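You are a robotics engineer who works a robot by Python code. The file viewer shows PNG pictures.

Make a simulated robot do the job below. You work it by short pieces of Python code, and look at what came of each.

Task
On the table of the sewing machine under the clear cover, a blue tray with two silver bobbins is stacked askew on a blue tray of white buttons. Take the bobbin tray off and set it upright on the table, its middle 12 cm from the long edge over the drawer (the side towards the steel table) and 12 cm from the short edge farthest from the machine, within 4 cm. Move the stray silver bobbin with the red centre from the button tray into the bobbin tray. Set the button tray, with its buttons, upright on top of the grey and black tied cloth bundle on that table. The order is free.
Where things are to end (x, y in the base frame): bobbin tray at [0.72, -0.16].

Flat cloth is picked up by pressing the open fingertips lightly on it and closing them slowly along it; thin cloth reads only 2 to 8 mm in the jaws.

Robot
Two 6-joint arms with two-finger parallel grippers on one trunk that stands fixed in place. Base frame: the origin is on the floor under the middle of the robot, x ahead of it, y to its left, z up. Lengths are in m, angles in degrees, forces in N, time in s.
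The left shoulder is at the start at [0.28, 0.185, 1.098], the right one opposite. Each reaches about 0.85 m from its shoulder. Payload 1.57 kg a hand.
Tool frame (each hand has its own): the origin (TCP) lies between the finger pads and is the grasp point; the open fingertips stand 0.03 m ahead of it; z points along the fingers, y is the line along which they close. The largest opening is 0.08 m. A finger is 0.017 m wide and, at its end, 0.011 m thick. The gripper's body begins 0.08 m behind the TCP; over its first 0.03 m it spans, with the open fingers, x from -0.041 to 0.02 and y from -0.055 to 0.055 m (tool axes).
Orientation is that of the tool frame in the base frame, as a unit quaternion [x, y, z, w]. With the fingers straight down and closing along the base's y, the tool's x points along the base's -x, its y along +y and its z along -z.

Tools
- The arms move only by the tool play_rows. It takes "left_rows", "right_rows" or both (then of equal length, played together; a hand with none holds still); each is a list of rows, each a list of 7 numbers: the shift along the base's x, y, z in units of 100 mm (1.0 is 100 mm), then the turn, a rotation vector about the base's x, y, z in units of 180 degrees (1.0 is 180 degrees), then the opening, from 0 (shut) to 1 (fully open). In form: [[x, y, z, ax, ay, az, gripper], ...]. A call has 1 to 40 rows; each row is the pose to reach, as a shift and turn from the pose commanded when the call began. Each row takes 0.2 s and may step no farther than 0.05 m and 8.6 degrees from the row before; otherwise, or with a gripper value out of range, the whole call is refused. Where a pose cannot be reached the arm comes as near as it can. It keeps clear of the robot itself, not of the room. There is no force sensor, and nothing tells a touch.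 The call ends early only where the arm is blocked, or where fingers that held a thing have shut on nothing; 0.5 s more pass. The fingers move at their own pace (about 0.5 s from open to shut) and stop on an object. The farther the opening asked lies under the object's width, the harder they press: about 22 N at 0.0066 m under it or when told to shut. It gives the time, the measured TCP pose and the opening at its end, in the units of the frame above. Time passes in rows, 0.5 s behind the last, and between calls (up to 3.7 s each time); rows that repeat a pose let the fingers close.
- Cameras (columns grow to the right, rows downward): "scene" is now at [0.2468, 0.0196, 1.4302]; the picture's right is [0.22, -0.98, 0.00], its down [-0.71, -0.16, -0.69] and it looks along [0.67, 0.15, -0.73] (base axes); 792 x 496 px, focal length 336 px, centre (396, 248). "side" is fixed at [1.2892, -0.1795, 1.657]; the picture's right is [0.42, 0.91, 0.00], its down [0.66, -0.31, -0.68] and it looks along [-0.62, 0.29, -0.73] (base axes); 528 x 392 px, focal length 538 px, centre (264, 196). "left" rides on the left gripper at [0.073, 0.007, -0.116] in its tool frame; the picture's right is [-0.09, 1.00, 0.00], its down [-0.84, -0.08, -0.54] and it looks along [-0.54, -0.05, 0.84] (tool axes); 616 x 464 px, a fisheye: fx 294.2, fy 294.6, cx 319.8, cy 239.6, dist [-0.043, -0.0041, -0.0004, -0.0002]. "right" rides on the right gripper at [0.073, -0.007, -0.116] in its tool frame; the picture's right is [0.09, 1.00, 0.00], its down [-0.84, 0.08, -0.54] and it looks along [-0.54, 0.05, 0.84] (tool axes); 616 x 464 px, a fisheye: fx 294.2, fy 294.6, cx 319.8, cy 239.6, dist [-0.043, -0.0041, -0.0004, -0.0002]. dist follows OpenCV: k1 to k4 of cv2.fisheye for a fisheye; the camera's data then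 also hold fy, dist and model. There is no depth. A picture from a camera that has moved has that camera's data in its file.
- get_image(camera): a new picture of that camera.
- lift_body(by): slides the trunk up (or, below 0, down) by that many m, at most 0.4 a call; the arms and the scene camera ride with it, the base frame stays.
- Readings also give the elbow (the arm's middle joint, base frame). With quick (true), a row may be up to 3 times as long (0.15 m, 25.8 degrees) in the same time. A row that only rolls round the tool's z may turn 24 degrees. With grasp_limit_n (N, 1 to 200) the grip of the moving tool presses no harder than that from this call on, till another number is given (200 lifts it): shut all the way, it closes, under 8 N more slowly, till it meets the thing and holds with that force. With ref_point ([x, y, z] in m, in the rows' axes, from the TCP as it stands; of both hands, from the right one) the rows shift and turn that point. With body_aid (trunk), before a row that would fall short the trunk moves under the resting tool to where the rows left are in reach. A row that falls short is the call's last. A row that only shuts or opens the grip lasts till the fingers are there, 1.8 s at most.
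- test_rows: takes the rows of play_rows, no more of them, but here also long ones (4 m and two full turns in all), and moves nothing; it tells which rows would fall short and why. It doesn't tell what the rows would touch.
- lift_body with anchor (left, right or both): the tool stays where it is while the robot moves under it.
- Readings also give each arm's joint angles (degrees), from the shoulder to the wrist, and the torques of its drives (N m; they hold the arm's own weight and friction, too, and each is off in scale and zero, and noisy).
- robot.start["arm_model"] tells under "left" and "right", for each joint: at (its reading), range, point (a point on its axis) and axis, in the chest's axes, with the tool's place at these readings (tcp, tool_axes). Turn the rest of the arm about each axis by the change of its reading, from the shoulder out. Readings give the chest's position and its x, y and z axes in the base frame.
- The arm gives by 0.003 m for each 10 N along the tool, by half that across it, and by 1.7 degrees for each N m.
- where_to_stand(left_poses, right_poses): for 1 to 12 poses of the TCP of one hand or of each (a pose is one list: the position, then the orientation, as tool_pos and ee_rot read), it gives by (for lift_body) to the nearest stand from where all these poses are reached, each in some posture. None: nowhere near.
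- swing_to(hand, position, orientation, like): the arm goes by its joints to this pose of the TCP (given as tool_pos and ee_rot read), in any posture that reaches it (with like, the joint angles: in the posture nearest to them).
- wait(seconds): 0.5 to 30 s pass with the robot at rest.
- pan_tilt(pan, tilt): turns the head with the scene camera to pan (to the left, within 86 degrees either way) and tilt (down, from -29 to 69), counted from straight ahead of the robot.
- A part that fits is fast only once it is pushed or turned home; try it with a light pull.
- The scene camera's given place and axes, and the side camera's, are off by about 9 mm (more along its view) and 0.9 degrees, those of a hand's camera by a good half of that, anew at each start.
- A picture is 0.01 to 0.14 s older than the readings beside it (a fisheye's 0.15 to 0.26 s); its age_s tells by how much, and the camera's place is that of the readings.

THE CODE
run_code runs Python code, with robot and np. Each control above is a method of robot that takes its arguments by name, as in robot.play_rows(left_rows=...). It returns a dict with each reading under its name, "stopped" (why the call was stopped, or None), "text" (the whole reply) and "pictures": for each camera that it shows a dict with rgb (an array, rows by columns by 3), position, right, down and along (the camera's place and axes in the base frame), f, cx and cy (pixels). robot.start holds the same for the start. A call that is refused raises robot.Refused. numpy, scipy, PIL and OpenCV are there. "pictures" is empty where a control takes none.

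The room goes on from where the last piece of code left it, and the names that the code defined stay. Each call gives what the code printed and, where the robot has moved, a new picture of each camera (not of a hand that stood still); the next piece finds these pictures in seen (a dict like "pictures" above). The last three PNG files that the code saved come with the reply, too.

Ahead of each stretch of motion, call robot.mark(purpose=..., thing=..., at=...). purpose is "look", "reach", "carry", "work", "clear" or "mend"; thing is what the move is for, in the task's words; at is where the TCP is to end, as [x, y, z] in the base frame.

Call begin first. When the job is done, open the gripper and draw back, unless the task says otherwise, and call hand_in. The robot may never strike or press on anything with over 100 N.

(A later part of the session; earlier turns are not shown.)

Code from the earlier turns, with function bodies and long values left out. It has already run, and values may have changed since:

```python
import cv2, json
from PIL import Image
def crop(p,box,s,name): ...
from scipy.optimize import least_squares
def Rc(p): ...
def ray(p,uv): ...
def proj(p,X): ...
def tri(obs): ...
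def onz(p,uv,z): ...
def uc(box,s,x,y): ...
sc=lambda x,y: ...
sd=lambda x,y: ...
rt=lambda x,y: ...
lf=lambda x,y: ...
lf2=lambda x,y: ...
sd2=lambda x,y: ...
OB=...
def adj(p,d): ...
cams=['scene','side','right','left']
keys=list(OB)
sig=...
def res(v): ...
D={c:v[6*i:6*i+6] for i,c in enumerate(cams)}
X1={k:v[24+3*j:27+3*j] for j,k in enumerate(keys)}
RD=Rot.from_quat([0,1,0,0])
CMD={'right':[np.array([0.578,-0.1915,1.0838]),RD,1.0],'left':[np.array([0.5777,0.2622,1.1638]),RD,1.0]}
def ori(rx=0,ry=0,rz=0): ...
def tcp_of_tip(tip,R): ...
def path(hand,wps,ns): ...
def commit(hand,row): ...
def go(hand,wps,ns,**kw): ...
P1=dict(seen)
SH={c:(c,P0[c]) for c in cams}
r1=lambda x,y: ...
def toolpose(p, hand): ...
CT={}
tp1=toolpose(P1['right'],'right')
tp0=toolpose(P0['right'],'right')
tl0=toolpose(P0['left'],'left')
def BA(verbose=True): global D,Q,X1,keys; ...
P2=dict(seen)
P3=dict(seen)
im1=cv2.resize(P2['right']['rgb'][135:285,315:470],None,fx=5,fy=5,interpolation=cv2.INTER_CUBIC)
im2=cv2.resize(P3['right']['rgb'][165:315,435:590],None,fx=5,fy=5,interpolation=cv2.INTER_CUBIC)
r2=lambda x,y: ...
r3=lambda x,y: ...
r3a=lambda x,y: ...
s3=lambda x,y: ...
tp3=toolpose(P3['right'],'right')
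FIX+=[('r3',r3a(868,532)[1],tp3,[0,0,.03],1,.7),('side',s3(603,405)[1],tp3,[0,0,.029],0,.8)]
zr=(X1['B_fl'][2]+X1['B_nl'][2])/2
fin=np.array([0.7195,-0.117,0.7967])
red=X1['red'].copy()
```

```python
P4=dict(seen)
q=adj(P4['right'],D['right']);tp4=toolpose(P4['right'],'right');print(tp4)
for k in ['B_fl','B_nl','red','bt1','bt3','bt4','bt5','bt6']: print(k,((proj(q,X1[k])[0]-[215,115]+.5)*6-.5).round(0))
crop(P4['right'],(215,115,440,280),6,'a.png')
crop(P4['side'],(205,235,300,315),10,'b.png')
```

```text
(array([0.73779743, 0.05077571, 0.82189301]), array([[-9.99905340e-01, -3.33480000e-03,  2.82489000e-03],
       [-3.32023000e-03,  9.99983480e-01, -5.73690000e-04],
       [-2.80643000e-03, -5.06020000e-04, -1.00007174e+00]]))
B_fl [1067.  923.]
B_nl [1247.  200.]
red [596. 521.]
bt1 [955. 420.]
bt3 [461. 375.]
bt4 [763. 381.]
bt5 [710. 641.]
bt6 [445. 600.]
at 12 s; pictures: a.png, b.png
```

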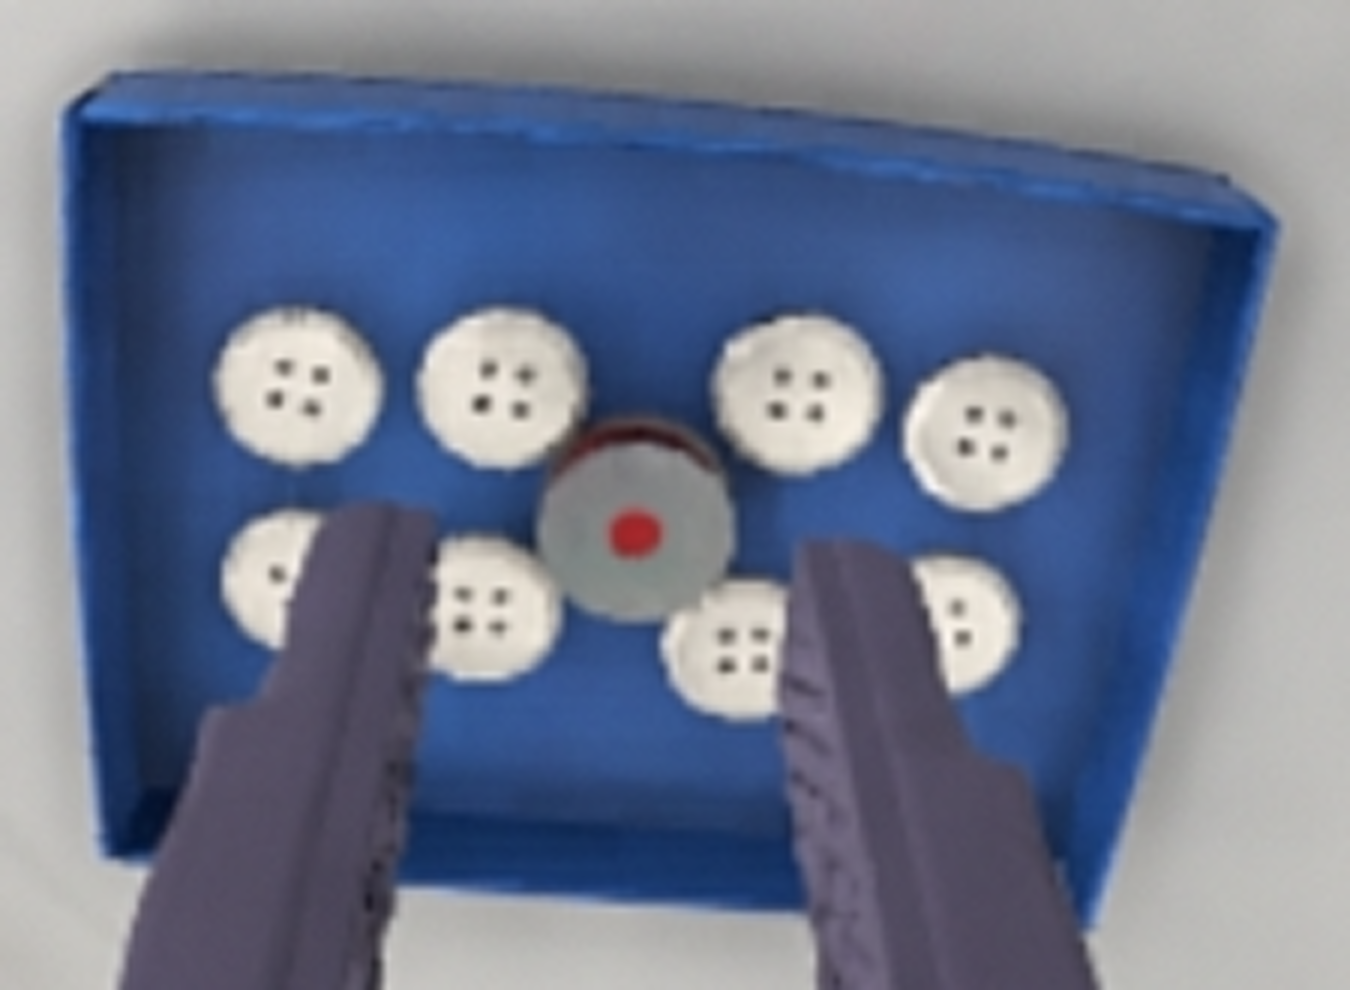

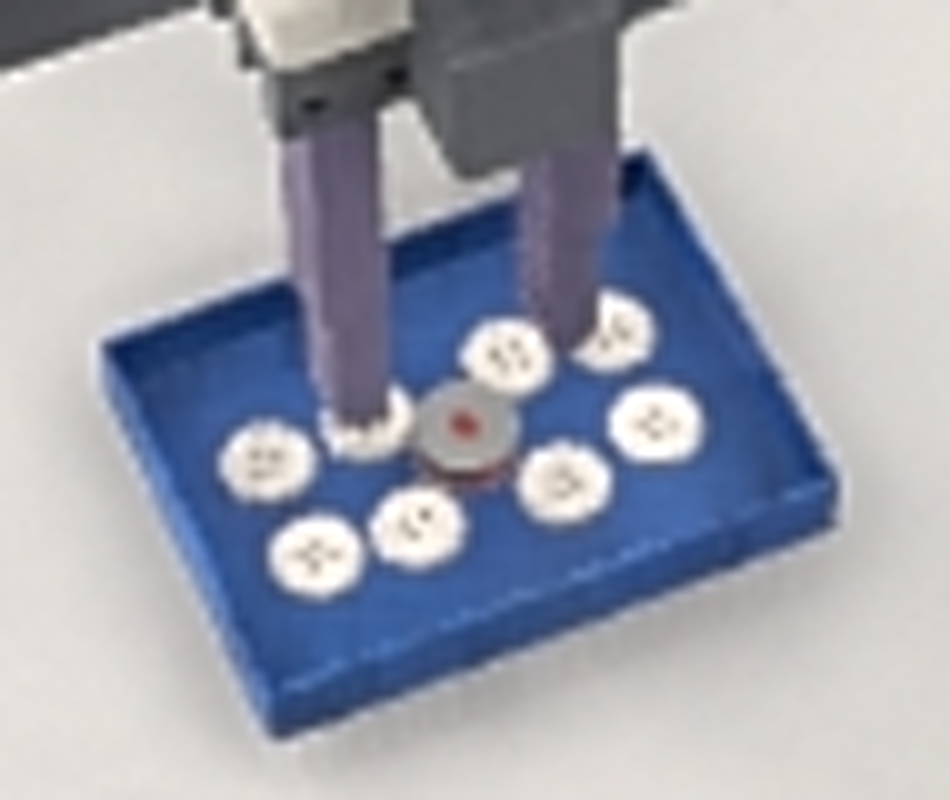

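```python
SH['r4']=('right',P4['right'])
r4=lambda x,y:('r4',uc((215,115),6,x,y))
s4=lambda x,y:('side',uc((205,235),10,x,y))
for k,xy in {'B_fl':(1097,932),'B_nl':(1281,218),'red':(636,535),'bt1':(986,434),'bt3':(504,390),'bt4':(799,395),'bt5':(744,650),'bt6':(481,611)}.items(): OB[k].append(r4(*xy))
OB['B_nr']=[r4(61,108),r3(1052,138),s4(97,343)]
OB['B_fr']=[r4(100,858),r3(843,668),s4(270,698)]
OB['bt7']=[r4(298,388),r3(1058,334),s4(267,461)]
# fingertip sightings now ride on the (adjustable) pose of the hand's shot
FX=[]
def own(tp):
    for n,t in (('r1',tp1),('right',tp0),('left',tl0),('r3',tp3),('r4',tp4)):
        if t is tp: return n
for s,uv,tp,loc,ux,sg in FIX: FX.append((s,uv,own(tp),np.array(loc)+[0,ux*np.sign(loc[1])*0.001,0],ux,0.5 if ux else sg))
w=0.032
FX+=[('r4',r4(436,513)[1],'r4',np.array([0,-w/2-.001,.03]),1,.5),('r4',r4(797,542)[1],'r4',np.array([0,w/2+.001,.03]),1,.5),
     ('side',s4(360,410)[1],'r4',np.array([0,-w/2-.005,.029]),0,.8),('side',s4(565,337)[1],'r4',np.array([0,w/2+.005,.029]),0,.8)]
def BA(verbose=True,sp=.0013,sr=.2):
    global D,X1,Q,keys,TP
    keys=list(OB);shots=list(SH)
    x0=[X1[k] if k in X1 else tri([(SH[s][1],uv) for s,uv in OB[k]])[0] for k in keys]
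    n0=25+6*len(shots)
    def cam(v):
        Q={};TP={}
        for j,s in enumerate(shots):
            c,p=SH[s];i=cams.index(c);pp=adj(p,v[25+6*j:31+6*j]);Q[s]=adj(pp,v[6*i:6*i+6])
            if c in CT: TP[s]=toolpose(pp,c)
        return Q,TP
    def res(v):
        r=[];Q,TP=cam(v)
        for i,c in enumerate(cams): r+=list(v[6*i:6*i+6]/sig[c])
        r.append((v[24]-0.006)/0.002)
        for j,s in enumerate(shots): r+=list(v[25+6*j:31+6*j]/([sp]*3+[np.radians(sr)]*3))
        for j,k in enumerate(keys):
            X=v[n0+3*j:n0+3+3*j]
            for s,uv in OB[k]: r+=list((proj(Q[s],X)[0]-uv)/(1 if k[0] in 'TC' else .25 if k[0] in 'br' else .5))
        for s,uv,o,loc,ux,sg in FX:
            X=TP[o][0]+TP[o][1]@(loc+[ux*v[24],0,0])
            r+=list((proj(Q[s],X)[0]-uv)/sg)
        return np.array(r)
    sol=least_squares(res,np.r_[np.zeros(n0),np.concatenate(x0)],x_scale=0.01,loss='soft_l1',f_scale=2);v=sol.x
    D={c:v[6*i:6*i+6] for i,c in enumerate(cams)};Q,TP=cam(v)
    X1={k:v[n0+3*j:n0+3+3*j] for j,k in enumerate(keys)}
    if verbose:
        for c in cams: print(c,D[c][:3].round(4),np.degrees(D[c][3:]).round(2))
        print('tipx',v[24],'fix res',sol.fun[-2*len(FX):].round(1))
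        for s in TP: print(s,TP[s][0].round(4),toolpose(SH[s][1],SH[s][0])[0].round(4))
        for j,k in enumerate(keys): print(k,X1[k].round(4),max(np.abs(proj(Q[s],X1[k])[0]-uv).max() for s,uv in OB[k]).round(1))
BA()
print('red - tip',X1['red']-(TP['r4'][0]+TP['r4'][1]@[0,0,.03]))
```

```text
scene [-0.0018  0.0036  0.0061] [-0.62 -0.69  0.27]
side [-0.0001  0.0011  0.0025] [-0.33  0.04 -0.39]
right [ 0.0019 -0.0039 -0.0053] [0.13 0.12 0.16]
left [0.0002 0.0012 0.0078] [-0.24  0.12 -0.03]
tipx 0.009085307927519968 fix res [ 0.   0.8 -0.3 -0.4  1.  -0.9 -0.2 -0.7 -1.9 -2.  -0.4 -2.3  0.7 -0.
 -1.5 -1.2  0.2 -0.5 -0.3  0.5  0.3  0.5 -0.7 -0.1  0.2 -0.1  0.3 -0.3
 -0.8  2.2 -0.1 -0.9  0.3 -0.5  1.1 -0.5 -1.3 -0.5 -1.9 -0.6]
right [ 0.5786 -0.1897  1.0843] [ 0.578  -0.1915  1.084 ]
left [0.5783 0.2618 1.1637] [0.578  0.2618 1.1637]
r1 [ 0.7263 -0.0138  0.8678] [ 0.7277 -0.0143  0.8682]
r2 [ 0.7293 -0.0026  0.8182] [ 0.728  -0.0033  0.8181]
r3 [ 0.7214 -0.1163  0.81  ] [ 0.7207 -0.116   0.8098]
r4 [0.7365 0.0471 0.8223] [0.7378 0.0508 0.8219]
A_fl [0.7863 0.0031 0.801 ] 0.5
A_fr [ 0.7855 -0.0821  0.7802] 1.2
A_nr [ 0.6688 -0.0823  0.778 ] 0.5
A_nl [0.6679 0.0042 0.798 ] 1.0
B_fl [0.7814 0.1094 0.7788] 0.6
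B_nl [0.6931 0.1093 0.7781] 1.2
b1 [ 0.7589 -0.0296  0.7876] 0.1
b2 [ 0.6983 -0.0698  0.7769] 0.3
red [0.7373 0.0495 0.7735] 0.3
bt1 [0.7244 0.0861 0.7676] 0.2
bt2 [0.7485 0.0857 0.7674] 0.1
bt3 [0.7245 0.0344 0.7677] 0.3
C_fl [0.9956 0.278  0.8332] 0.4
C_fr [1.038  0.0598 0.8303] 0.1
C_nr [0.9293 0.043  0.8317] 1.2
C_nl [0.8906 0.2596 0.8309] 0.4
T_nl [0.6102 0.2791 0.756 ] 1.8
T_nr [ 0.6086 -0.2665  0.7614] 1.9
bt4 [0.7223 0.0653 0.7677] 0.3
bt5 [0.7536 0.0633 0.7676] 0.3
bt6 [0.7512 0.0335 0.7676] 0.3
B_nl_bot [0.6926 0.109  0.7608] 0.5
H_nr [ 0.6614 -0.2042  0.7929] 0.2
H_fr [ 0.7796 -0.2042  0.7926] 0.0
H_b1 [ 0.7512 -0.1717  0.7873] 0.1
H_b2 [ 0.6908 -0.1923  0.7871] 0.2
B_nr [ 0.6929 -0.0096  0.7787] 0.6
B_fr [ 0.7812 -0.0096  0.7795] 0.2
bt7 [0.7258 0.0126 0.7677] 0.2
red - tip [ 0.00070872  0.00243887 -0.01869875]
at 12 s; pictures: none, as the robot has not moved
```

```python
gR=CMD['right'][0]+[0.0005,0.002,-0.0234]
robot.mark(purpose='reach',thing='stray silver bobbin with the red centre',at=gR.tolist())
r=go('right',[(gR,RD,0.39),(gR,RD,0.1)],[4,3],grasp_limit_n=12)
```

```text
rows 7 max step mm 8.1 deg 0.0
t: 14.7
left_tool_pos: [0.5772, 0.2632, 1.1641]
left_ee_rot: [0.0, 1.0, 0.0, 0.0]
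left_width: 0.08
left_joint angles: [14.4, -3.3, 0.0, 107.9, 0.0, 75.4, -14.4]
left_joint torques: [0.19, -5.99, 0.33, -4.06, -0.04, 0.0, -0.09]
left_elbow: [0.2973, 0.1902, 1.4265]
right_tool_pos: [0.7402, 0.0509, 0.7983]
right_ee_rot: [-0.001, 1.0, -0.001, 0.001]
right_width: 0.02
right_joint angles: [-27.3, 60.8, 0.0, 80.2, -0.1, 38.9, 27.2]
right_joint torques: [0.1, -16.96, -0.14, -3.38, -0.06, -0.05, 0.02]
right_elbow: [0.5502, -0.0455, 1.2256]
right joints allow a turn about the tool's z of: [140.0, -200.0]
trunk travel left (down, up): [-0.693, 0.297]
chest position: [0.2801, 0.0007, 1.097]
chest axes: [[1.0, 0.0, -0.0001], [0.0, 1.0, 0.0], [0.0001, 0.0, 1.0]]
head pan, tilt: [12.7, 46.5]
stopped None cmd [0.7393 0.0506 0.7986] [0. 1. 0. 0.]
at 15 s; pictures: scene, right, side
```

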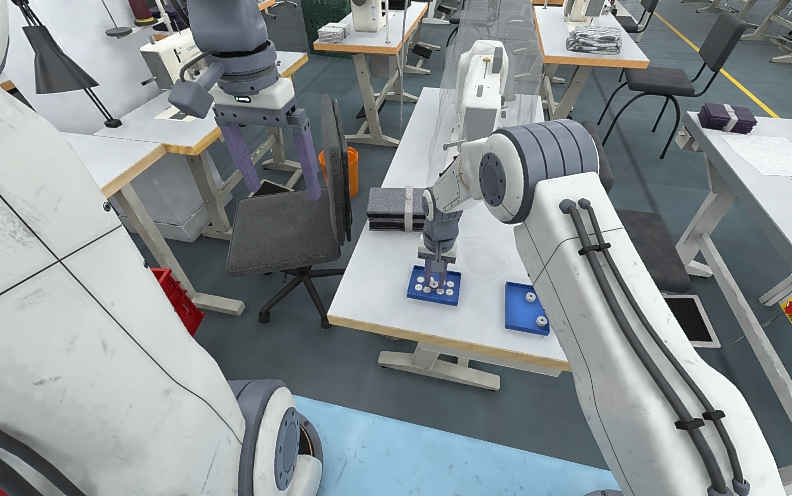

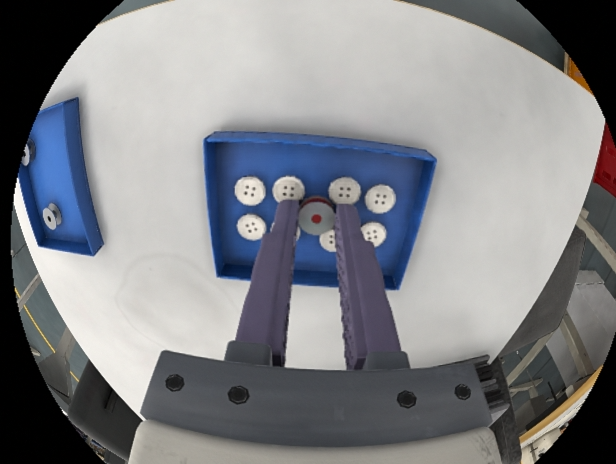

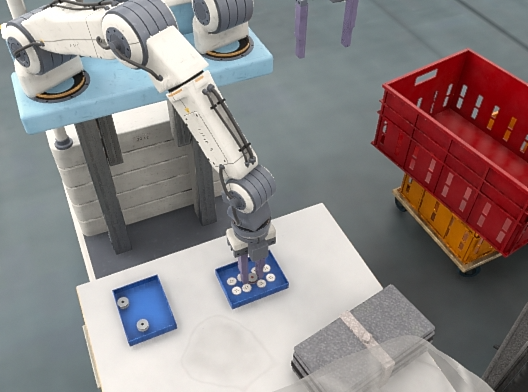

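```python
P5=dict(seen)
pl=np.array([0.717,-0.155,0.7990])
robot.mark(purpose='carry',thing='stray silver bobbin with the red centre',at=pl.tolist())
r=go('right',[(gR+[0,-0.003,0.03],RD,0.1),([0.728,-0.052,0.848],RD,0.1),(pl+[0,0.003,0.03],RD,0.1),(pl,RD,0.1)],[3,4,4,4])
```

```text
rows 15 max step mm 32.9 deg 0.0
t: 18.0
left_tool_pos: [0.5773, 0.2631, 1.164]
left_ee_rot: [0.0, 1.0, 0.0, 0.0]
left_width: 0.08
left_joint angles: [14.4, -3.3, 0.0, 107.9, 0.0, 75.4, -14.4]
left_joint torques: [0.29, -5.91, 0.27, -4.14, -0.04, 0.02, -0.09]
left_elbow: [0.2973, 0.1902, 1.4265]
right_tool_pos: [0.7168, -0.1539, 0.7981]
right_ee_rot: [-0.001, 1.0, -0.001, 0.001]
right_width: 0.02
right_joint angles: [-4.0, 51.8, 0.0, 102.8, -0.1, 25.2, 3.9]
right_joint torques: [0.07, -14.63, -0.08, -2.56, -0.03, -0.11, -0.01]
right_elbow: [0.5615, -0.1662, 1.2729]
right joints allow a turn about the tool's z of: [170.0, -170.0]
trunk travel left (down, up): [-0.693, 0.297]
chest position: [0.2801, 0.0007, 1.097]
chest axes: [[1.0, -0.0001, -0.0001], [0.0001, 1.0, 0.0], [0.0001, 0.0, 1.0]]
head pan, tilt: [12.7, 46.5]
stopped None cmd [ 0.717 -0.155  0.799] [0. 1. 0. 0.]
at 18 s; pictures: scene, right, side
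```

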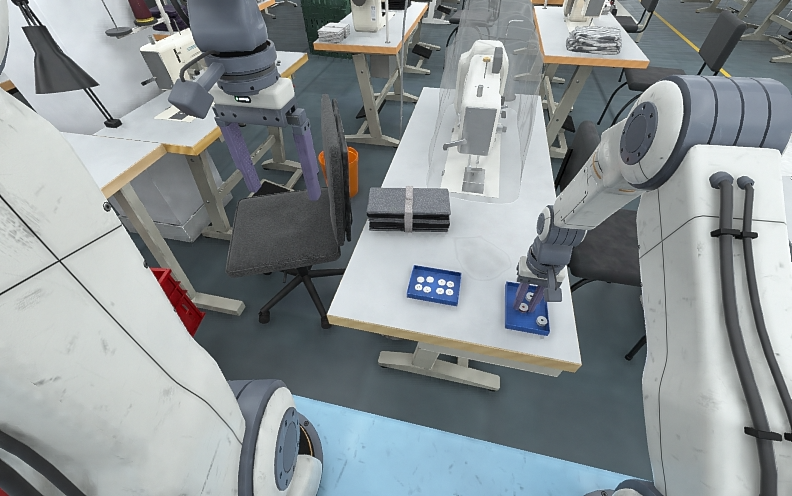

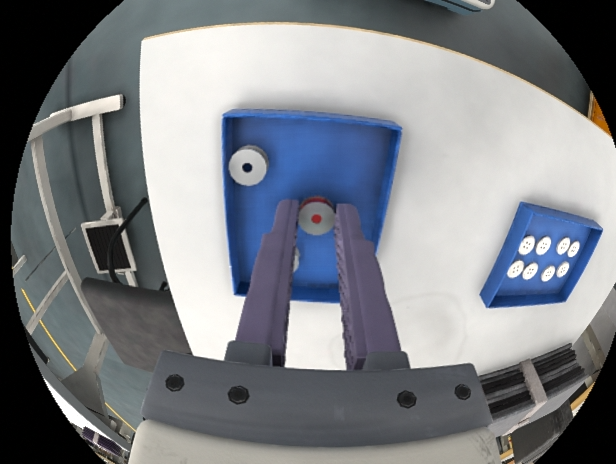

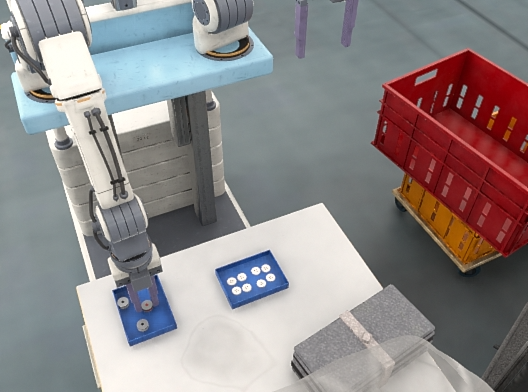

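```python
P6=dict(seen)
back=np.array([0.67,-0.185,0.95])
robot.mark(purpose='clear',thing='stray silver bobbin with the red centre',at=back.tolist())
r=go('right',[(pl,RD,0.40),(pl+[0,0,0.035],RD,0.42),(back,RD,1.0)],[2,3,5])
RB=ori(ry=-21)
WB=np.array([0.7378,0.1083,0.779])
preB=tcp_of_tip(WB+[0,0,0.035],RB)
wp=[(preB+[-0.03,0.025,0.08],ori(ry=-17),0.5),(preB,RB,0.35)]
rows=path('left',wp,[8,4])
print(robot.test_rows(left_rows=rows.tolist())['text'])
```

```text
rows 10 max step mm 34.9 deg 0.0
t: 20.7
left_tool_pos: [0.5772, 0.2631, 1.164]
left_ee_rot: [0.0, 1.0, 0.0, 0.0]
left_width: 0.08
left_joint angles: [14.4, -3.3, 0.0, 107.9, 0.0, 75.4, -14.4]
left_joint torques: [0.3, -6.37, 0.25, -4.08, -0.03, 0.0, -0.09]
left_elbow: [0.2973, 0.1902, 1.4265]
right_tool_pos: [0.6705, -0.1844, 0.9503]
right_ee_rot: [-0.001, 1.0, -0.001, 0.001]
right_width: 0.08
right_joint angles: [-0.1, 26.2, 0.0, 114.1, -0.1, 39.5, -0.1]
right_joint torques: [0.26, -11.86, -0.3, -3.76, -0.13, 0.02, -0.02]
right_elbow: [0.46, -0.1858, 1.3799]
right joints allow a turn about the tool's z of: [170.0, -170.0]
trunk travel left (down, up): [-0.693, 0.297]
chest position: [0.2801, 0.0007, 1.097]
chest axes: [[1.0, 0.0, -0.0001], [0.0, 1.0, 0.0], [0.0001, 0.0, 1.0]]
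head pan, tilt: [12.7, 46.5]
stopped None cmd [ 0.67  -0.185  0.95 ] [0. 1. 0. 0.]
rows 12 max step mm 50.3 deg 2.9
every row is in reach
at 21 s; pictures: scene, right, side
```

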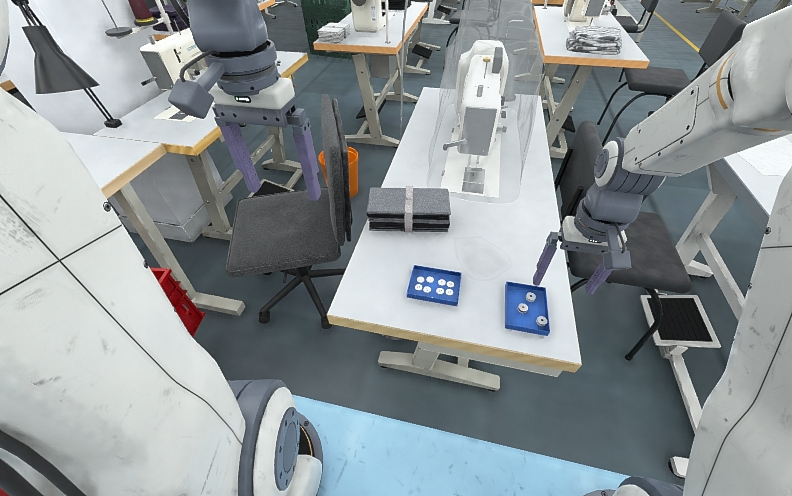

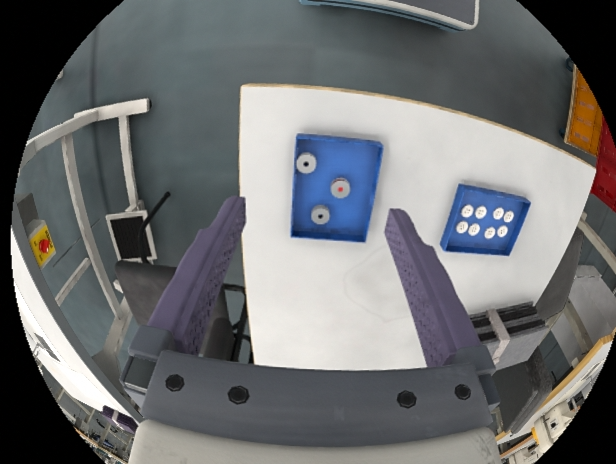

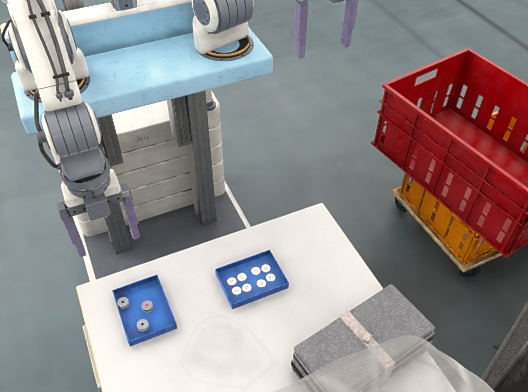

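```python
P7=dict(seen)
Cc=np.mean([X1[k] for k in ['C_fl','C_fr','C_nr','C_nl']],axis=0);print(Cc)
def avg(c,n=6): return np.mean([robot.get_image(camera=c)['pictures'][c]['rgb'].astype(float) for i in range(n)],axis=0).astype(np.uint8)
views={'scene':(Q['scene'],avg('scene')),'side':(Q['side'],avg('side')),'left':(Q['left'],avg('left')),'r6':(adj(P6['right'],D['right']),P6['right']['rgb']),'r7':(adj(P7['right'],D['right']),avg('right')),'r1':(Q['r1'],P1['right']['rgb'])}
tiles=[];BX={}
for n,(q,im) in views.items():
    u,v=proj(q,Cc)[0].round().astype(int);BX[n]=(u-20,v-20)
    tiles.append(cv2.resize(im[v-20:v+20,u-20:u+20],None,fx=12,fy=12,interpolation=cv2.INTER_CUBIC))
print(BX)
Image.fromarray(np.vstack([np.hstack(tiles[:3]),np.hstack(tiles[3:])])).save('a.png')
```

```text
[0.96335598 0.16009746 0.83151618]
{'scene': (np.int64(388), np.int64(180)), 'side': (np.int64(345), np.int64(318)), 'left': (np.int64(268), np.int64(287)), 'r6': (np.int64(504), np.int64(399)), 'r7': (np.int64(475), np.int64(337)), 'r1': (np.int64(403), np.int64(352))}
at 21 s; pictures: a.png
```

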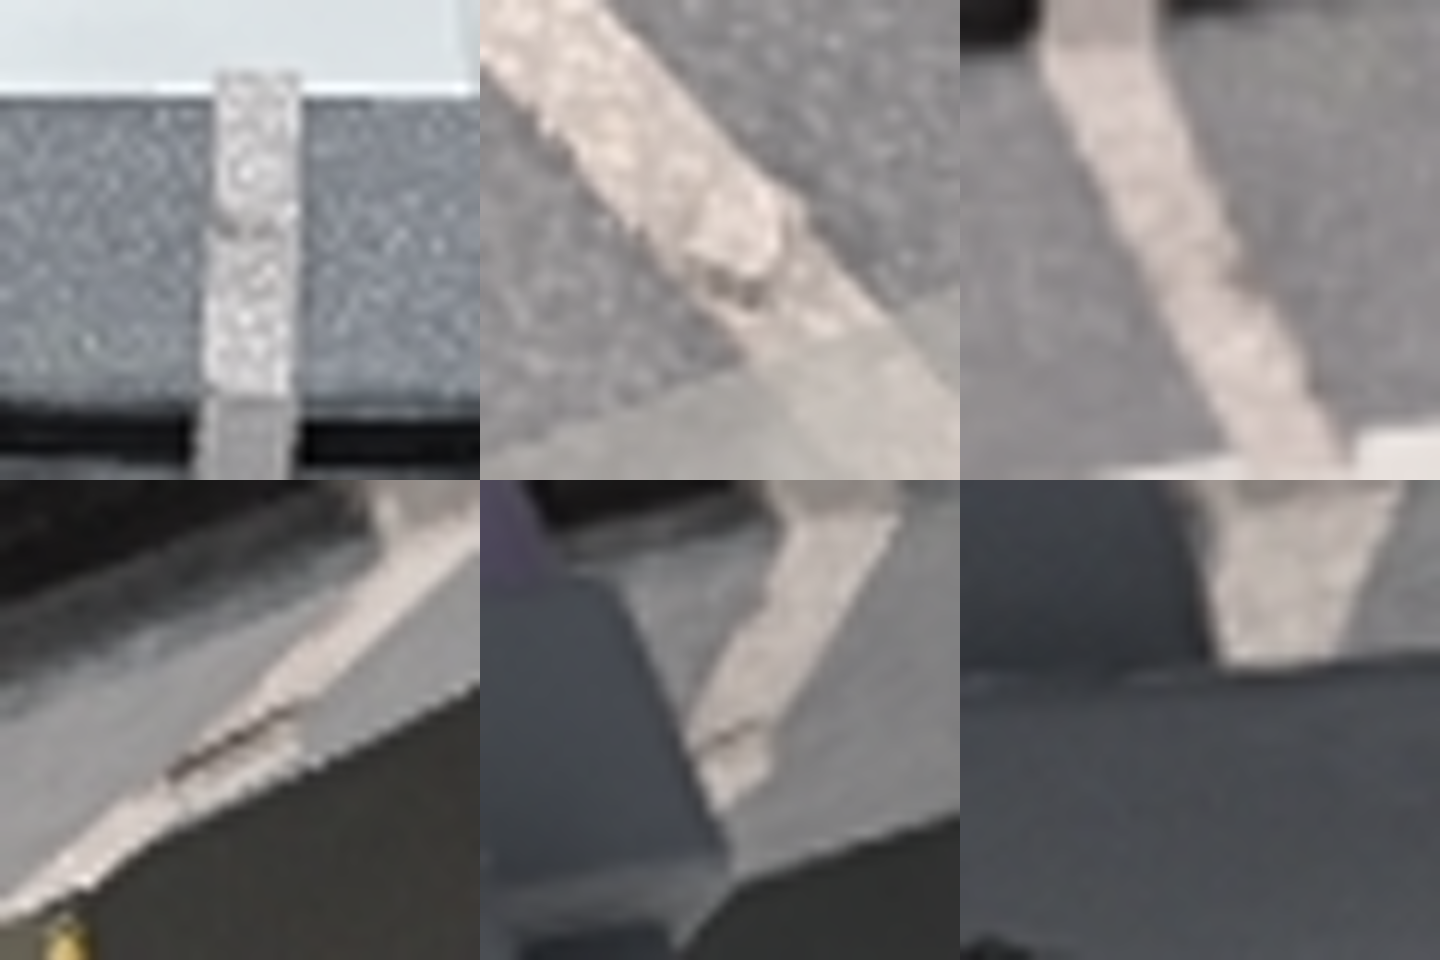

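```python
LEAN=19
RB=ori(ry=-LEAN,rz=-90);print(RB.as_matrix().round(2))
WB=np.array([0.7805,0.048,0.779])
preB=tcp_of_tip(WB+[0,0,0.025],RB)
wp=[(preB+[-0.025,0.025,0.07],ori(ry=-17,rz=-80),0.3),(preB,RB,0.18)]
rows=path('left',wp,[12,4])
print(robot.test_rows(left_rows=rows.tolist())['text'])
ua=(X1['C_nl']-X1['C_nr']);ua[2]=0;ua/=np.linalg.norm(ua);yawC=np.degrees(np.arctan2(-ua[0],ua[1]));print(yawC)
RC=ori(ry=-LEAN,rz=yawC)
tipC=Cc+0.102*ua+[0,0,0.008]
rows2=path('left',wp+[(tcp_of_tip(WB+[0,0,-0.01],RB),RB,0),(tcp_of_tip([0.83,0.13,0.87],ori(ry=-LEAN,rz=-50)),ori(ry=-LEAN,rz=-50),0),(tcp_of_tip(tipC+[0,0,.03],RC),RC,0),(tcp_of_tip(tipC,RC),RC,0)],[12,4,2,7,9,3])
print(robot.test_rows(left_rows=rows2.tolist())['text'])
for uv in [(427,180),(440,194),(480,203),(510,203)]: print('cover hem',onz(Q['scene'],uv,0.761).round(3))
```

```text
[[-0.    1.    0.  ]
 [ 0.95  0.   -0.33]
 [-0.33  0.   -0.95]]
rows 16 max step mm 40.8 deg 9.4
every row is in reach
10.13440203608843
rows 37 max step mm 40.8 deg 9.4
every row is in reach
cover hem [1.161 0.137 0.761]
cover hem [1.097 0.085 0.761]
cover hem [ 1.079 -0.04   0.761]
cover hem [ 1.098 -0.129  0.761]
at 21 s; pictures: scene, side
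```

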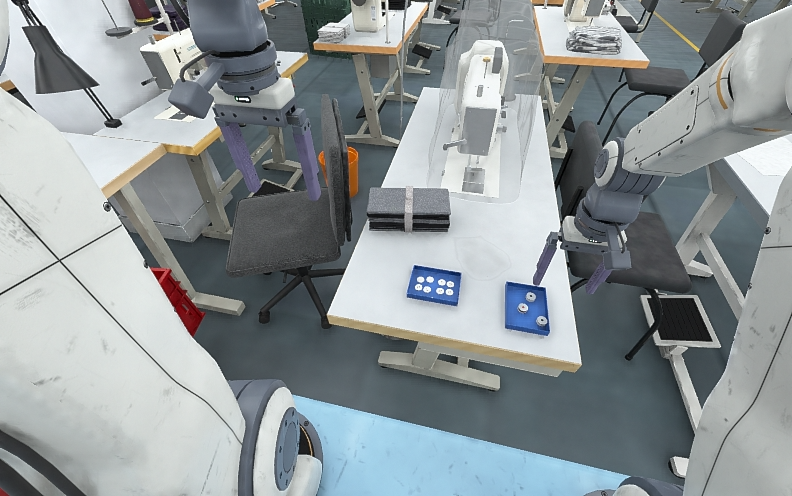

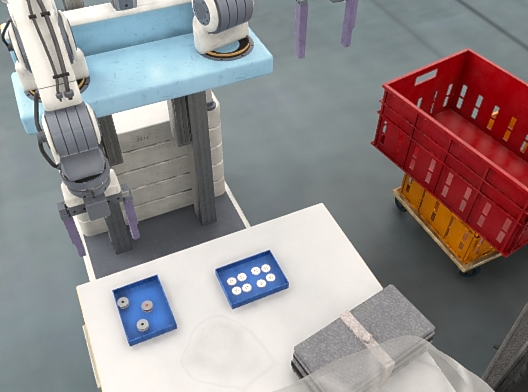

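```python
robot.mark(purpose='reach',thing='button tray',at=tcp_of_tip(WB+[0,0,-0.01],RB).tolist())
wp=[(preB+[-0.025,0.025,0.07],ori(ry=-17,rz=-76),0.3),(preB,RB,0.18)]
r=go('left',wp,[13,4])
```

```text
rows 17 max step mm 37.6 deg 8.1
t: 24.4
left_tool_pos: [0.7795, 0.0566, 0.8333]
left_ee_rot: [0.696, 0.699, -0.118, 0.115]
left_width: 0.0151
left_joint angles: [-6.4, 56.3, 0.0, 84.9, 29.6, 40.6, -106.3]
left_joint torques: [-0.03, -15.94, 0.23, -3.03, 0.28, 0.0, -0.15]
left_elbow: [0.573, 0.1539, 1.2537]
right_tool_pos: [0.6706, -0.1843, 0.9502]
right_ee_rot: [-0.001, 1.0, -0.001, 0.001]
right_width: 0.08
right_joint angles: [-0.1, 26.3, 0.0, 114.1, -0.1, 39.5, 0.0]
right_joint torques: [0.16, -10.98, -0.21, -4.16, -0.05, 0.01, -0.03]
right_elbow: [0.46, -0.1858, 1.3799]
left joints allow a turn about the tool's z of: [60.0, -280.0]
trunk travel left (down, up): [-0.693, 0.297]
chest position: [0.2801, 0.0007, 1.097]
chest axes: [[1.0, 0.0, -0.0001], [0.0, 1.0, 0.0], [0.0001, 0.0, 1.0]]
head pan, tilt: [12.7, 46.5]
stopped None cmd [0.7805 0.0578 0.8324] [ 0.6974  0.6974 -0.1167  0.1167]
at 24 s; pictures: scene, left, side
```

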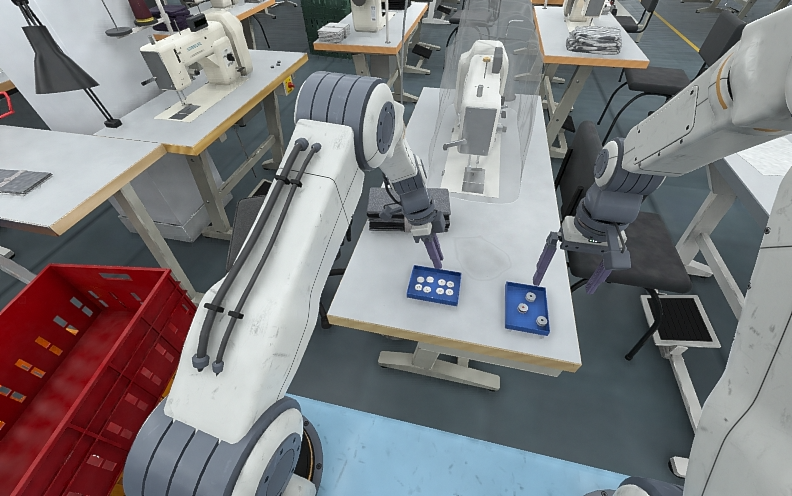

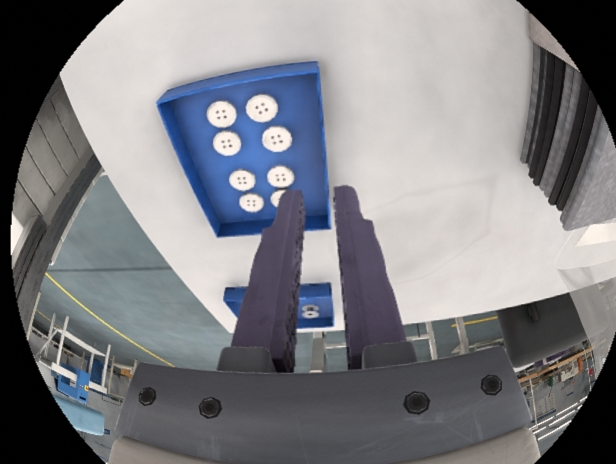

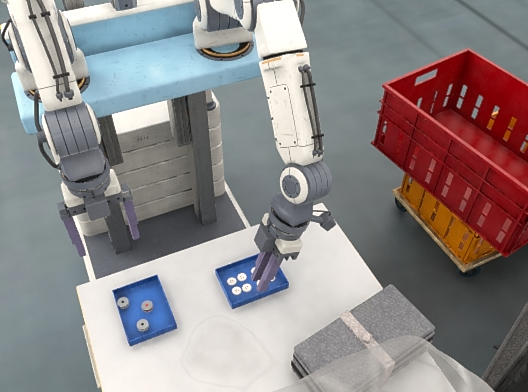

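```python
P8=dict(seen)
q=adj(P8['left'],D['left']);print(toolpose(P8['left'],'left'))
for k in ['B_fl','B_nl','B_nr','B_fr','bt1','bt2','bt3','bt4','bt5','bt6','bt7']: print(k,((proj(q,X1[k])[0]-[145,50]+.5)*5-.5).round(0))
crop(P8['left'],(145,50,385,255),5,'a.png')
crop(P8['side'],(205,235,300,315),10,'b.png')
crop(P8['scene'],(395,225,475,315),10,'c.png')
```

```text
(array([0.77930036, 0.05730734, 0.83356025]), array([[-5.6928600e-03,  9.9995106e-01, -9.9625000e-04],
       [ 9.4561983e-01,  5.0019300e-03, -3.2523620e-01],
       [-3.2513937e-01, -2.6579100e-03, -9.4563385e-01]]))
B_fl [831. 128.]
B_nl [ 34. 292.]
B_nr [349. 960.]
B_fr [911. 922.]
bt1 [359. 356.]
bt2 [558. 323.]
bt3 [468. 681.]
bt4 [388. 500.]
bt5 [636. 478.]
bt6 [660. 664.]
bt7 [517. 791.]
at 24 s; pictures: a.png, b.png, c.png
```

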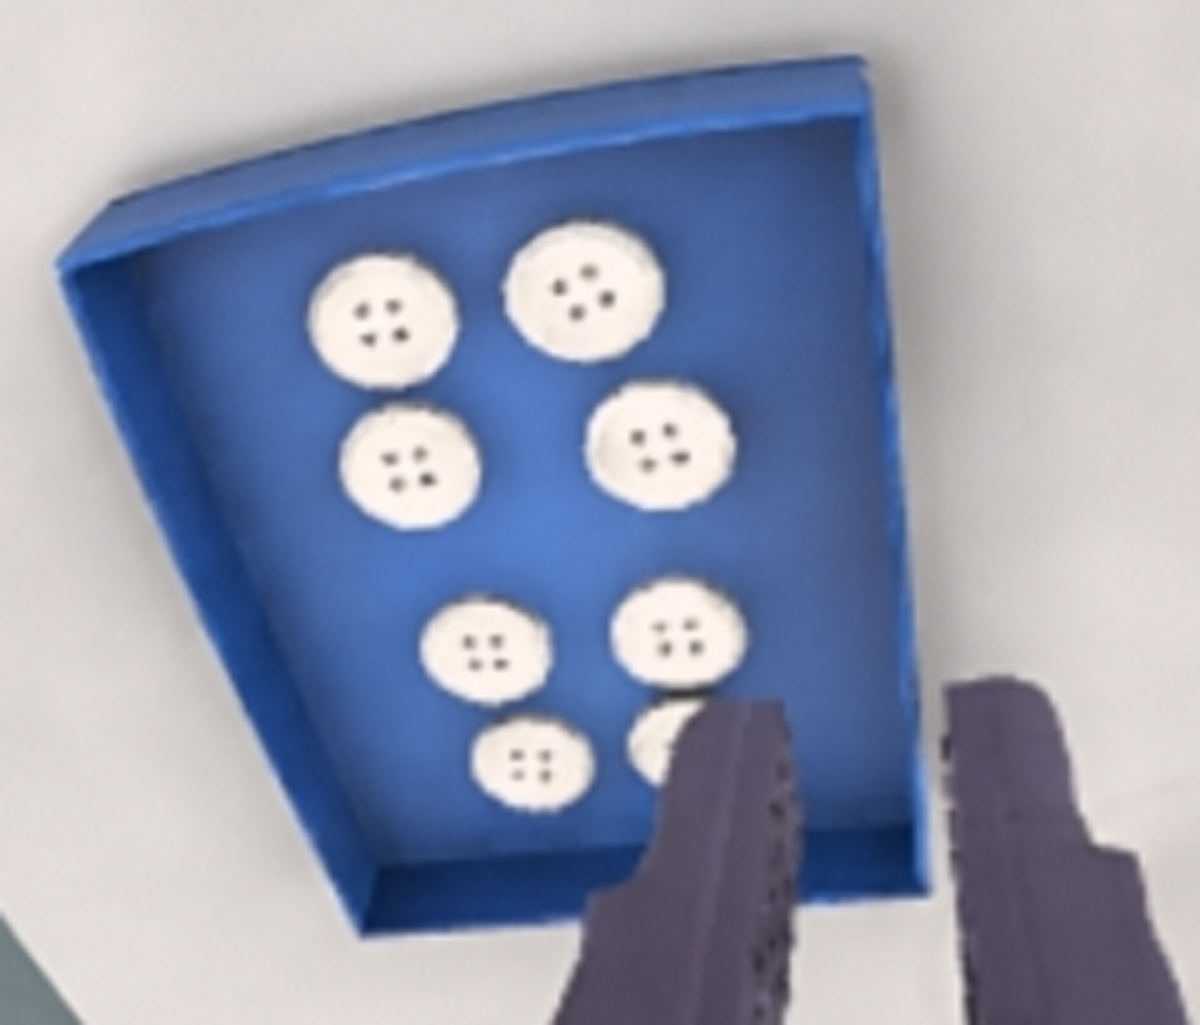

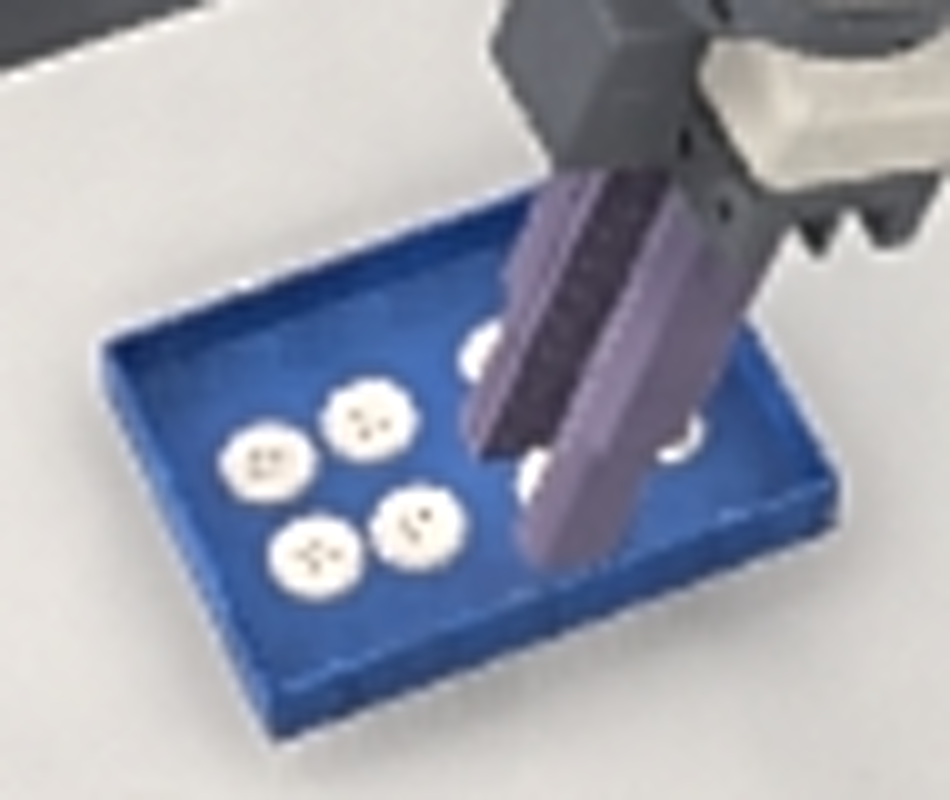

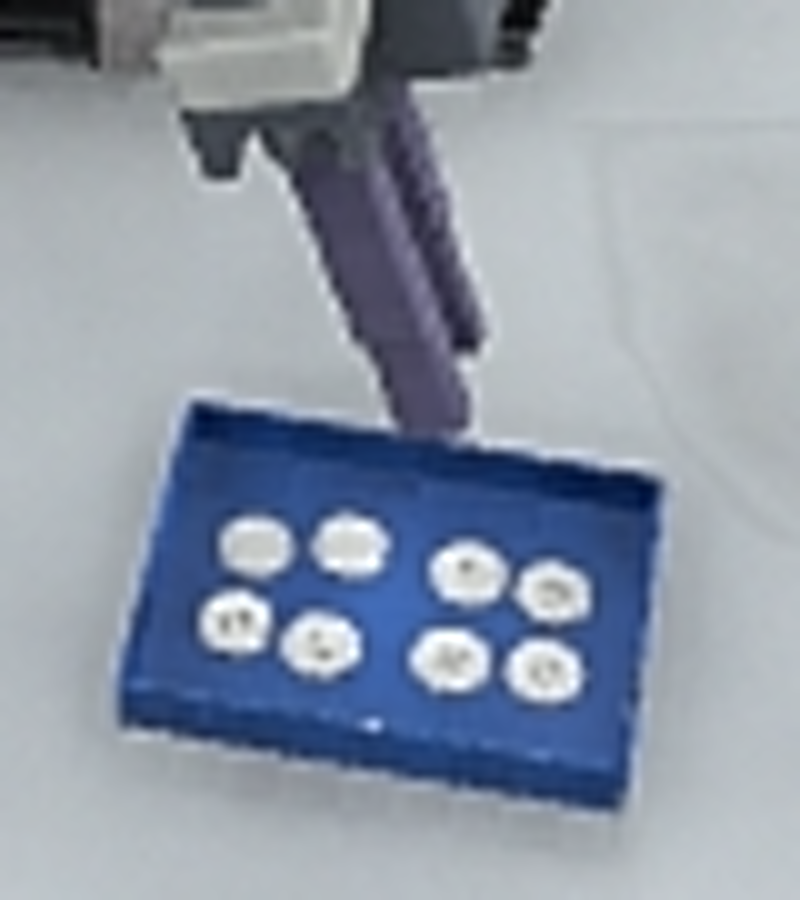

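```python
SH['l8']=('left',P8['left'])
l8=lambda x,y:('l8',uc((145,50),5,x,y))
for k,xy in {'B_fl':(873,102),'B_nl':(55,264),'B_nr':(359,939),'B_fr':(931,896),'bt1':(382,323),'bt2':(583,293),'bt3':(485,653),'bt4':(408,469),'bt5':(659,447),'bt6':(678,637),'bt7':(531,766)}.items(): OB[k].append(l8(*xy))
OB['B_nl_bot'].append(l8(110,200))
w=0.0151
FX+=[('l8',l8(780,701)[1],'l8',np.array([0,-w/2-.001,.03]),1,.5),('l8',l8(946,686)[1],'l8',np.array([0,w/2+.001,.03]),1,.5),
     ('side',s4(560,548)[1],'l8',np.array([0,w/2+.005,.029]),0,.8),('scene',uc((395,225),10,433,422),'l8',np.array([0,-w/2-.005,.029]),0,.8)]
BA()
tip=TP['l8'][0]+TP['l8'][1]@[0,0,.03]
print('tip',tip,'wall mid - tip',(X1['B_fl']+X1['B_fr'])/2-[0.001,0,0]-tip);print(TP['l8'][1].round(3))
```

```text
scene [-0.0015  0.0034  0.0068] [-0.56 -0.7   0.36]
side [-0.0013 -0.0004  0.0012] [-0.44  0.14 -0.44]
right [ 0.0017 -0.0029 -0.0049] [0.17 0.13 0.27]
left [-0.0003  0.0018  0.0081] [-0.35  0.31 -0.04]
tipx 0.00806266386264153 fix res [ 0.   0.9 -0.4 -0.5  0.9 -1.2 -0.4 -1.  -2.  -1.6 -0.5 -1.9  0.8  0.3
 -1.6 -1.5  0.6 -0.6 -0.2  0.7  0.3  0.3 -0.7 -0.3 -0.1 -0.2 -0.1 -0.3
 -0.8  2.2 -0.3 -1.5  0.4 -0.4  1.  -0.7 -1.5 -0.8 -2.1 -1.   0.2 -0.4
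 -0.3  0.   0.  -0.9  0.7 -0.4]
right [ 0.5788 -0.1897  1.084 ] [ 0.578  -0.1915  1.084 ]
left [0.5783 0.2617 1.1637] [0.578  0.2618 1.1637]
r1 [ 0.7268 -0.0135  0.8677] [ 0.7277 -0.0143  0.8682]
r2 [ 0.7296 -0.0023  0.818 ] [ 0.728  -0.0033  0.8181]
r3 [ 0.7215 -0.1161  0.8097] [ 0.7207 -0.116   0.8098]
r4 [0.737  0.0474 0.8221] [0.7378 0.0508 0.8219]
l8 [0.7779 0.0562 0.8349] [0.7793 0.0573 0.8336]
A_fl [0.7876 0.0033 0.801 ] 0.5
A_fr [ 0.7868 -0.0819  0.7799] 1.2
A_nr [ 0.6701 -0.082   0.7777] 0.5
A_nl [0.6693 0.0045 0.7979] 0.9
B_fl [0.7833 0.1095 0.7788] 1.0
B_nl [0.6946 0.1092 0.7787] 1.0
b1 [ 0.7602 -0.0294  0.7875] 0.1
b2 [ 0.6996 -0.0695  0.7766] 0.3
red [0.7388 0.0498 0.7735] 0.3
bt1 [0.726  0.0865 0.7675] 0.2
bt2 [0.75   0.0859 0.7674] 0.2
bt3 [0.726  0.0347 0.7675] 0.3
C_fl [0.9971 0.2783 0.8339] 0.3
C_fr [1.04   0.0597 0.8302] 0.1
C_nr [0.9306 0.0431 0.8319] 1.2
C_nl [0.8922 0.2598 0.8313] 0.4
T_nl [0.6118 0.2795 0.7562] 1.8
T_nr [ 0.6098 -0.2663  0.7607] 1.9
bt4 [0.7238 0.0657 0.7676] 0.3
bt5 [0.7551 0.0636 0.7674] 0.3
bt6 [0.7526 0.0338 0.7675] 0.3
B_nl_bot [0.6941 0.1092 0.7612] 0.6
H_nr [ 0.6624 -0.2041  0.7922] 0.2
H_fr [ 0.7806 -0.2042  0.7921] 0.0
H_b1 [ 0.7523 -0.1716  0.7868] 0.1
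H_b2 [ 0.6918 -0.1922  0.7865] 0.2
B_nr [ 0.6942 -0.0093  0.7788] 0.7
B_fr [ 0.7829 -0.0093  0.779 ] 0.4
bt7 [0.7272 0.0129 0.7676] 0.2
tip [0.77784005 0.04634224 0.80654297] wall mid - tip [ 0.00427928  0.00374753 -0.02768498]
[[-0.009  1.    -0.001]
 [ 0.945  0.008 -0.328]
 [-0.328 -0.004 -0.945]]
at 24 s; pictures: none, as the robot has not moved
```

```python
p0=CMD['left'][0].copy()
gB=p0+[0.0038,0.002,-0.0378]
robot.mark(purpose='reach',thing='button tray',at=gB.tolist())
r=go('left',[(p0+[0.0035,0.0015,-0.02],RB,0.18),(gB,RB,0.18),(gB,RB,0.0)],[2,3,3])
```

```text
rows 8 max step mm 12.1 deg 0.0
t: 26.9
left_tool_pos: [0.7837, 0.0587, 0.7951]
left_ee_rot: [0.699, 0.697, -0.116, 0.114]
left_width: 0.0011
left_joint angles: [-6.0, 61.8, 0.0, 81.9, 31.0, 38.7, -108.9]
left_joint torques: [0.23, -16.54, 0.29, -3.05, 0.12, 0.05, -0.07]
left_elbow: [0.5849, 0.1532, 1.226]
right_tool_pos: [0.6706, -0.1843, 0.9502]
right_ee_rot: [-0.001, 1.0, -0.001, 0.001]
right_width: 0.08
right_joint angles: [-0.1, 26.3, 0.0, 114.1, -0.1, 39.6, 0.0]
right_joint torques: [0.11, -11.27, -0.15, -3.91, -0.02, -0.03, -0.02]
right_elbow: [0.46, -0.1858, 1.3799]
left joints allow a turn about the tool's z of: [60.0, -280.0]
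trunk travel left (down, up): [-0.693, 0.297]
chest position: [0.2801, 0.0007, 1.097]
chest axes: [[1.0, 0.0, -0.0001], [0.0, 1.0, 0.0], [0.0001, 0.0, 1.0]]
head pan, tilt: [12.7, 46.5]
stopped None cmd [0.7843 0.0598 0.7946] [ 0.6974  0.6974 -0.1167  0.1167]
at 27 s; pictures: scene, left, side
```

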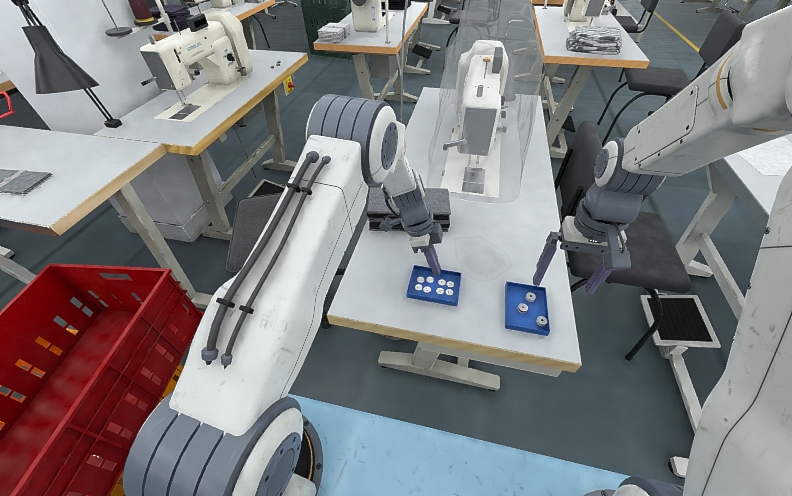

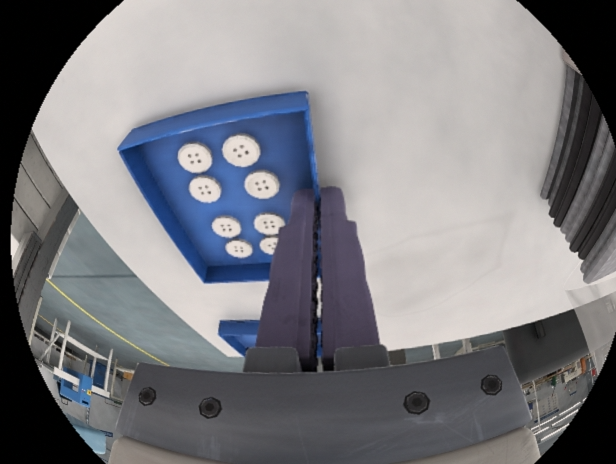

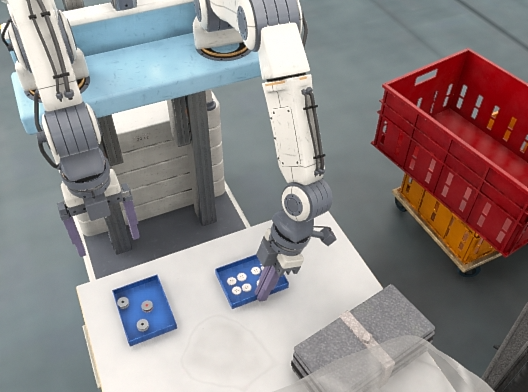

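```python
P9=dict(seen)
knot,e=tri([(Q['scene'],uc((388,180),12,255,200)),(Q['side'],uc((345,318),12,262,232)),(Q['left'],uc((268,287),12,280,345))]);print('knot',knot,e)
Cc=np.mean([X1[k] for k in ['C_fl','C_fr','C_nr','C_nl']],axis=0);print(Cc,(knot-Cc)@ua,(X1['C_nl']-Cc)@ua,(X1['C_fl']-Cc)@ua)
tipg=gB+0.03*RB.apply([0,0,1])
tipC=Cc+((knot-Cc)@ua+0.101)*ua;tipC[2]=tipg[2]+(0.8325-0.761);print(tipC)
finC=tcp_of_tip(tipC,RC)
o=lambda a:ori(ry=-LEAN,rz=a)
wp=[(gB+[0,0.004,0.04],o(-87),0),([0.815,0.13,gB[2]+0.103],o(-55),0),(finC+[-0.03,-0.025,0.034],o(-3),0),(finC+[0,0,0.016],RC,0)]
robot.mark(purpose='carry',thing='button tray',at=finC.tolist())
r=go('left',wp,[4,5,7,4])
```

```text
knot [0.97070143 0.16108371 0.84428418] [array([-0.3, -1.4]), array([2.1, 0.2]), array([-2.1, -2.3])]
[0.9649927  0.16022476 0.83183308] -0.00015894890960284005 0.11084082348663091 0.11052667189982208
[0.94724893 0.25949246 0.8377    ]
rows 20 max step mm 23.5 deg 8.4
t: 31.5
left_tool_pos: [0.9364, 0.2568, 0.8824]
left_ee_rot: [-0.087, 0.983, 0.013, 0.163]
left_width: 0.0011
left_joint angles: [5.8, 65.7, 0.0, 52.3, -1.9, 43.2, 5.6]
left_joint torques: [0.27, -18.58, 0.19, -4.32, -0.02, -0.43, -0.13]
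left_elbow: [0.5905, 0.2181, 1.1996]
right_tool_pos: [0.6706, -0.1842, 0.9501]
right_ee_rot: [-0.001, 1.0, -0.001, 0.001]
right_width: 0.08
right_joint angles: [-0.1, 26.3, 0.0, 114.1, -0.1, 39.5, 0.0]
right_joint torques: [0.27, -11.1, -0.3, -3.97, -0.05, 0.0, -0.02]
right_elbow: [0.46, -0.1858, 1.3799]
left joints allow a turn about the tool's z of: [170.0, -160.0]
trunk travel left (down, up): [-0.693, 0.297]
chest position: [0.2801, 0.0007, 1.097]
chest axes: [[1.0, 0.0, -0.0001], [0.0, 1.0, 0.0], [0.0001, 0.0, 1.0]]
head pan, tilt: [12.7, 46.5]
stopped None cmd [0.9376 0.2578 0.8821] [-0.0871  0.9824  0.0146  0.1644]
at 32 s; pictures: scene, left, side
```

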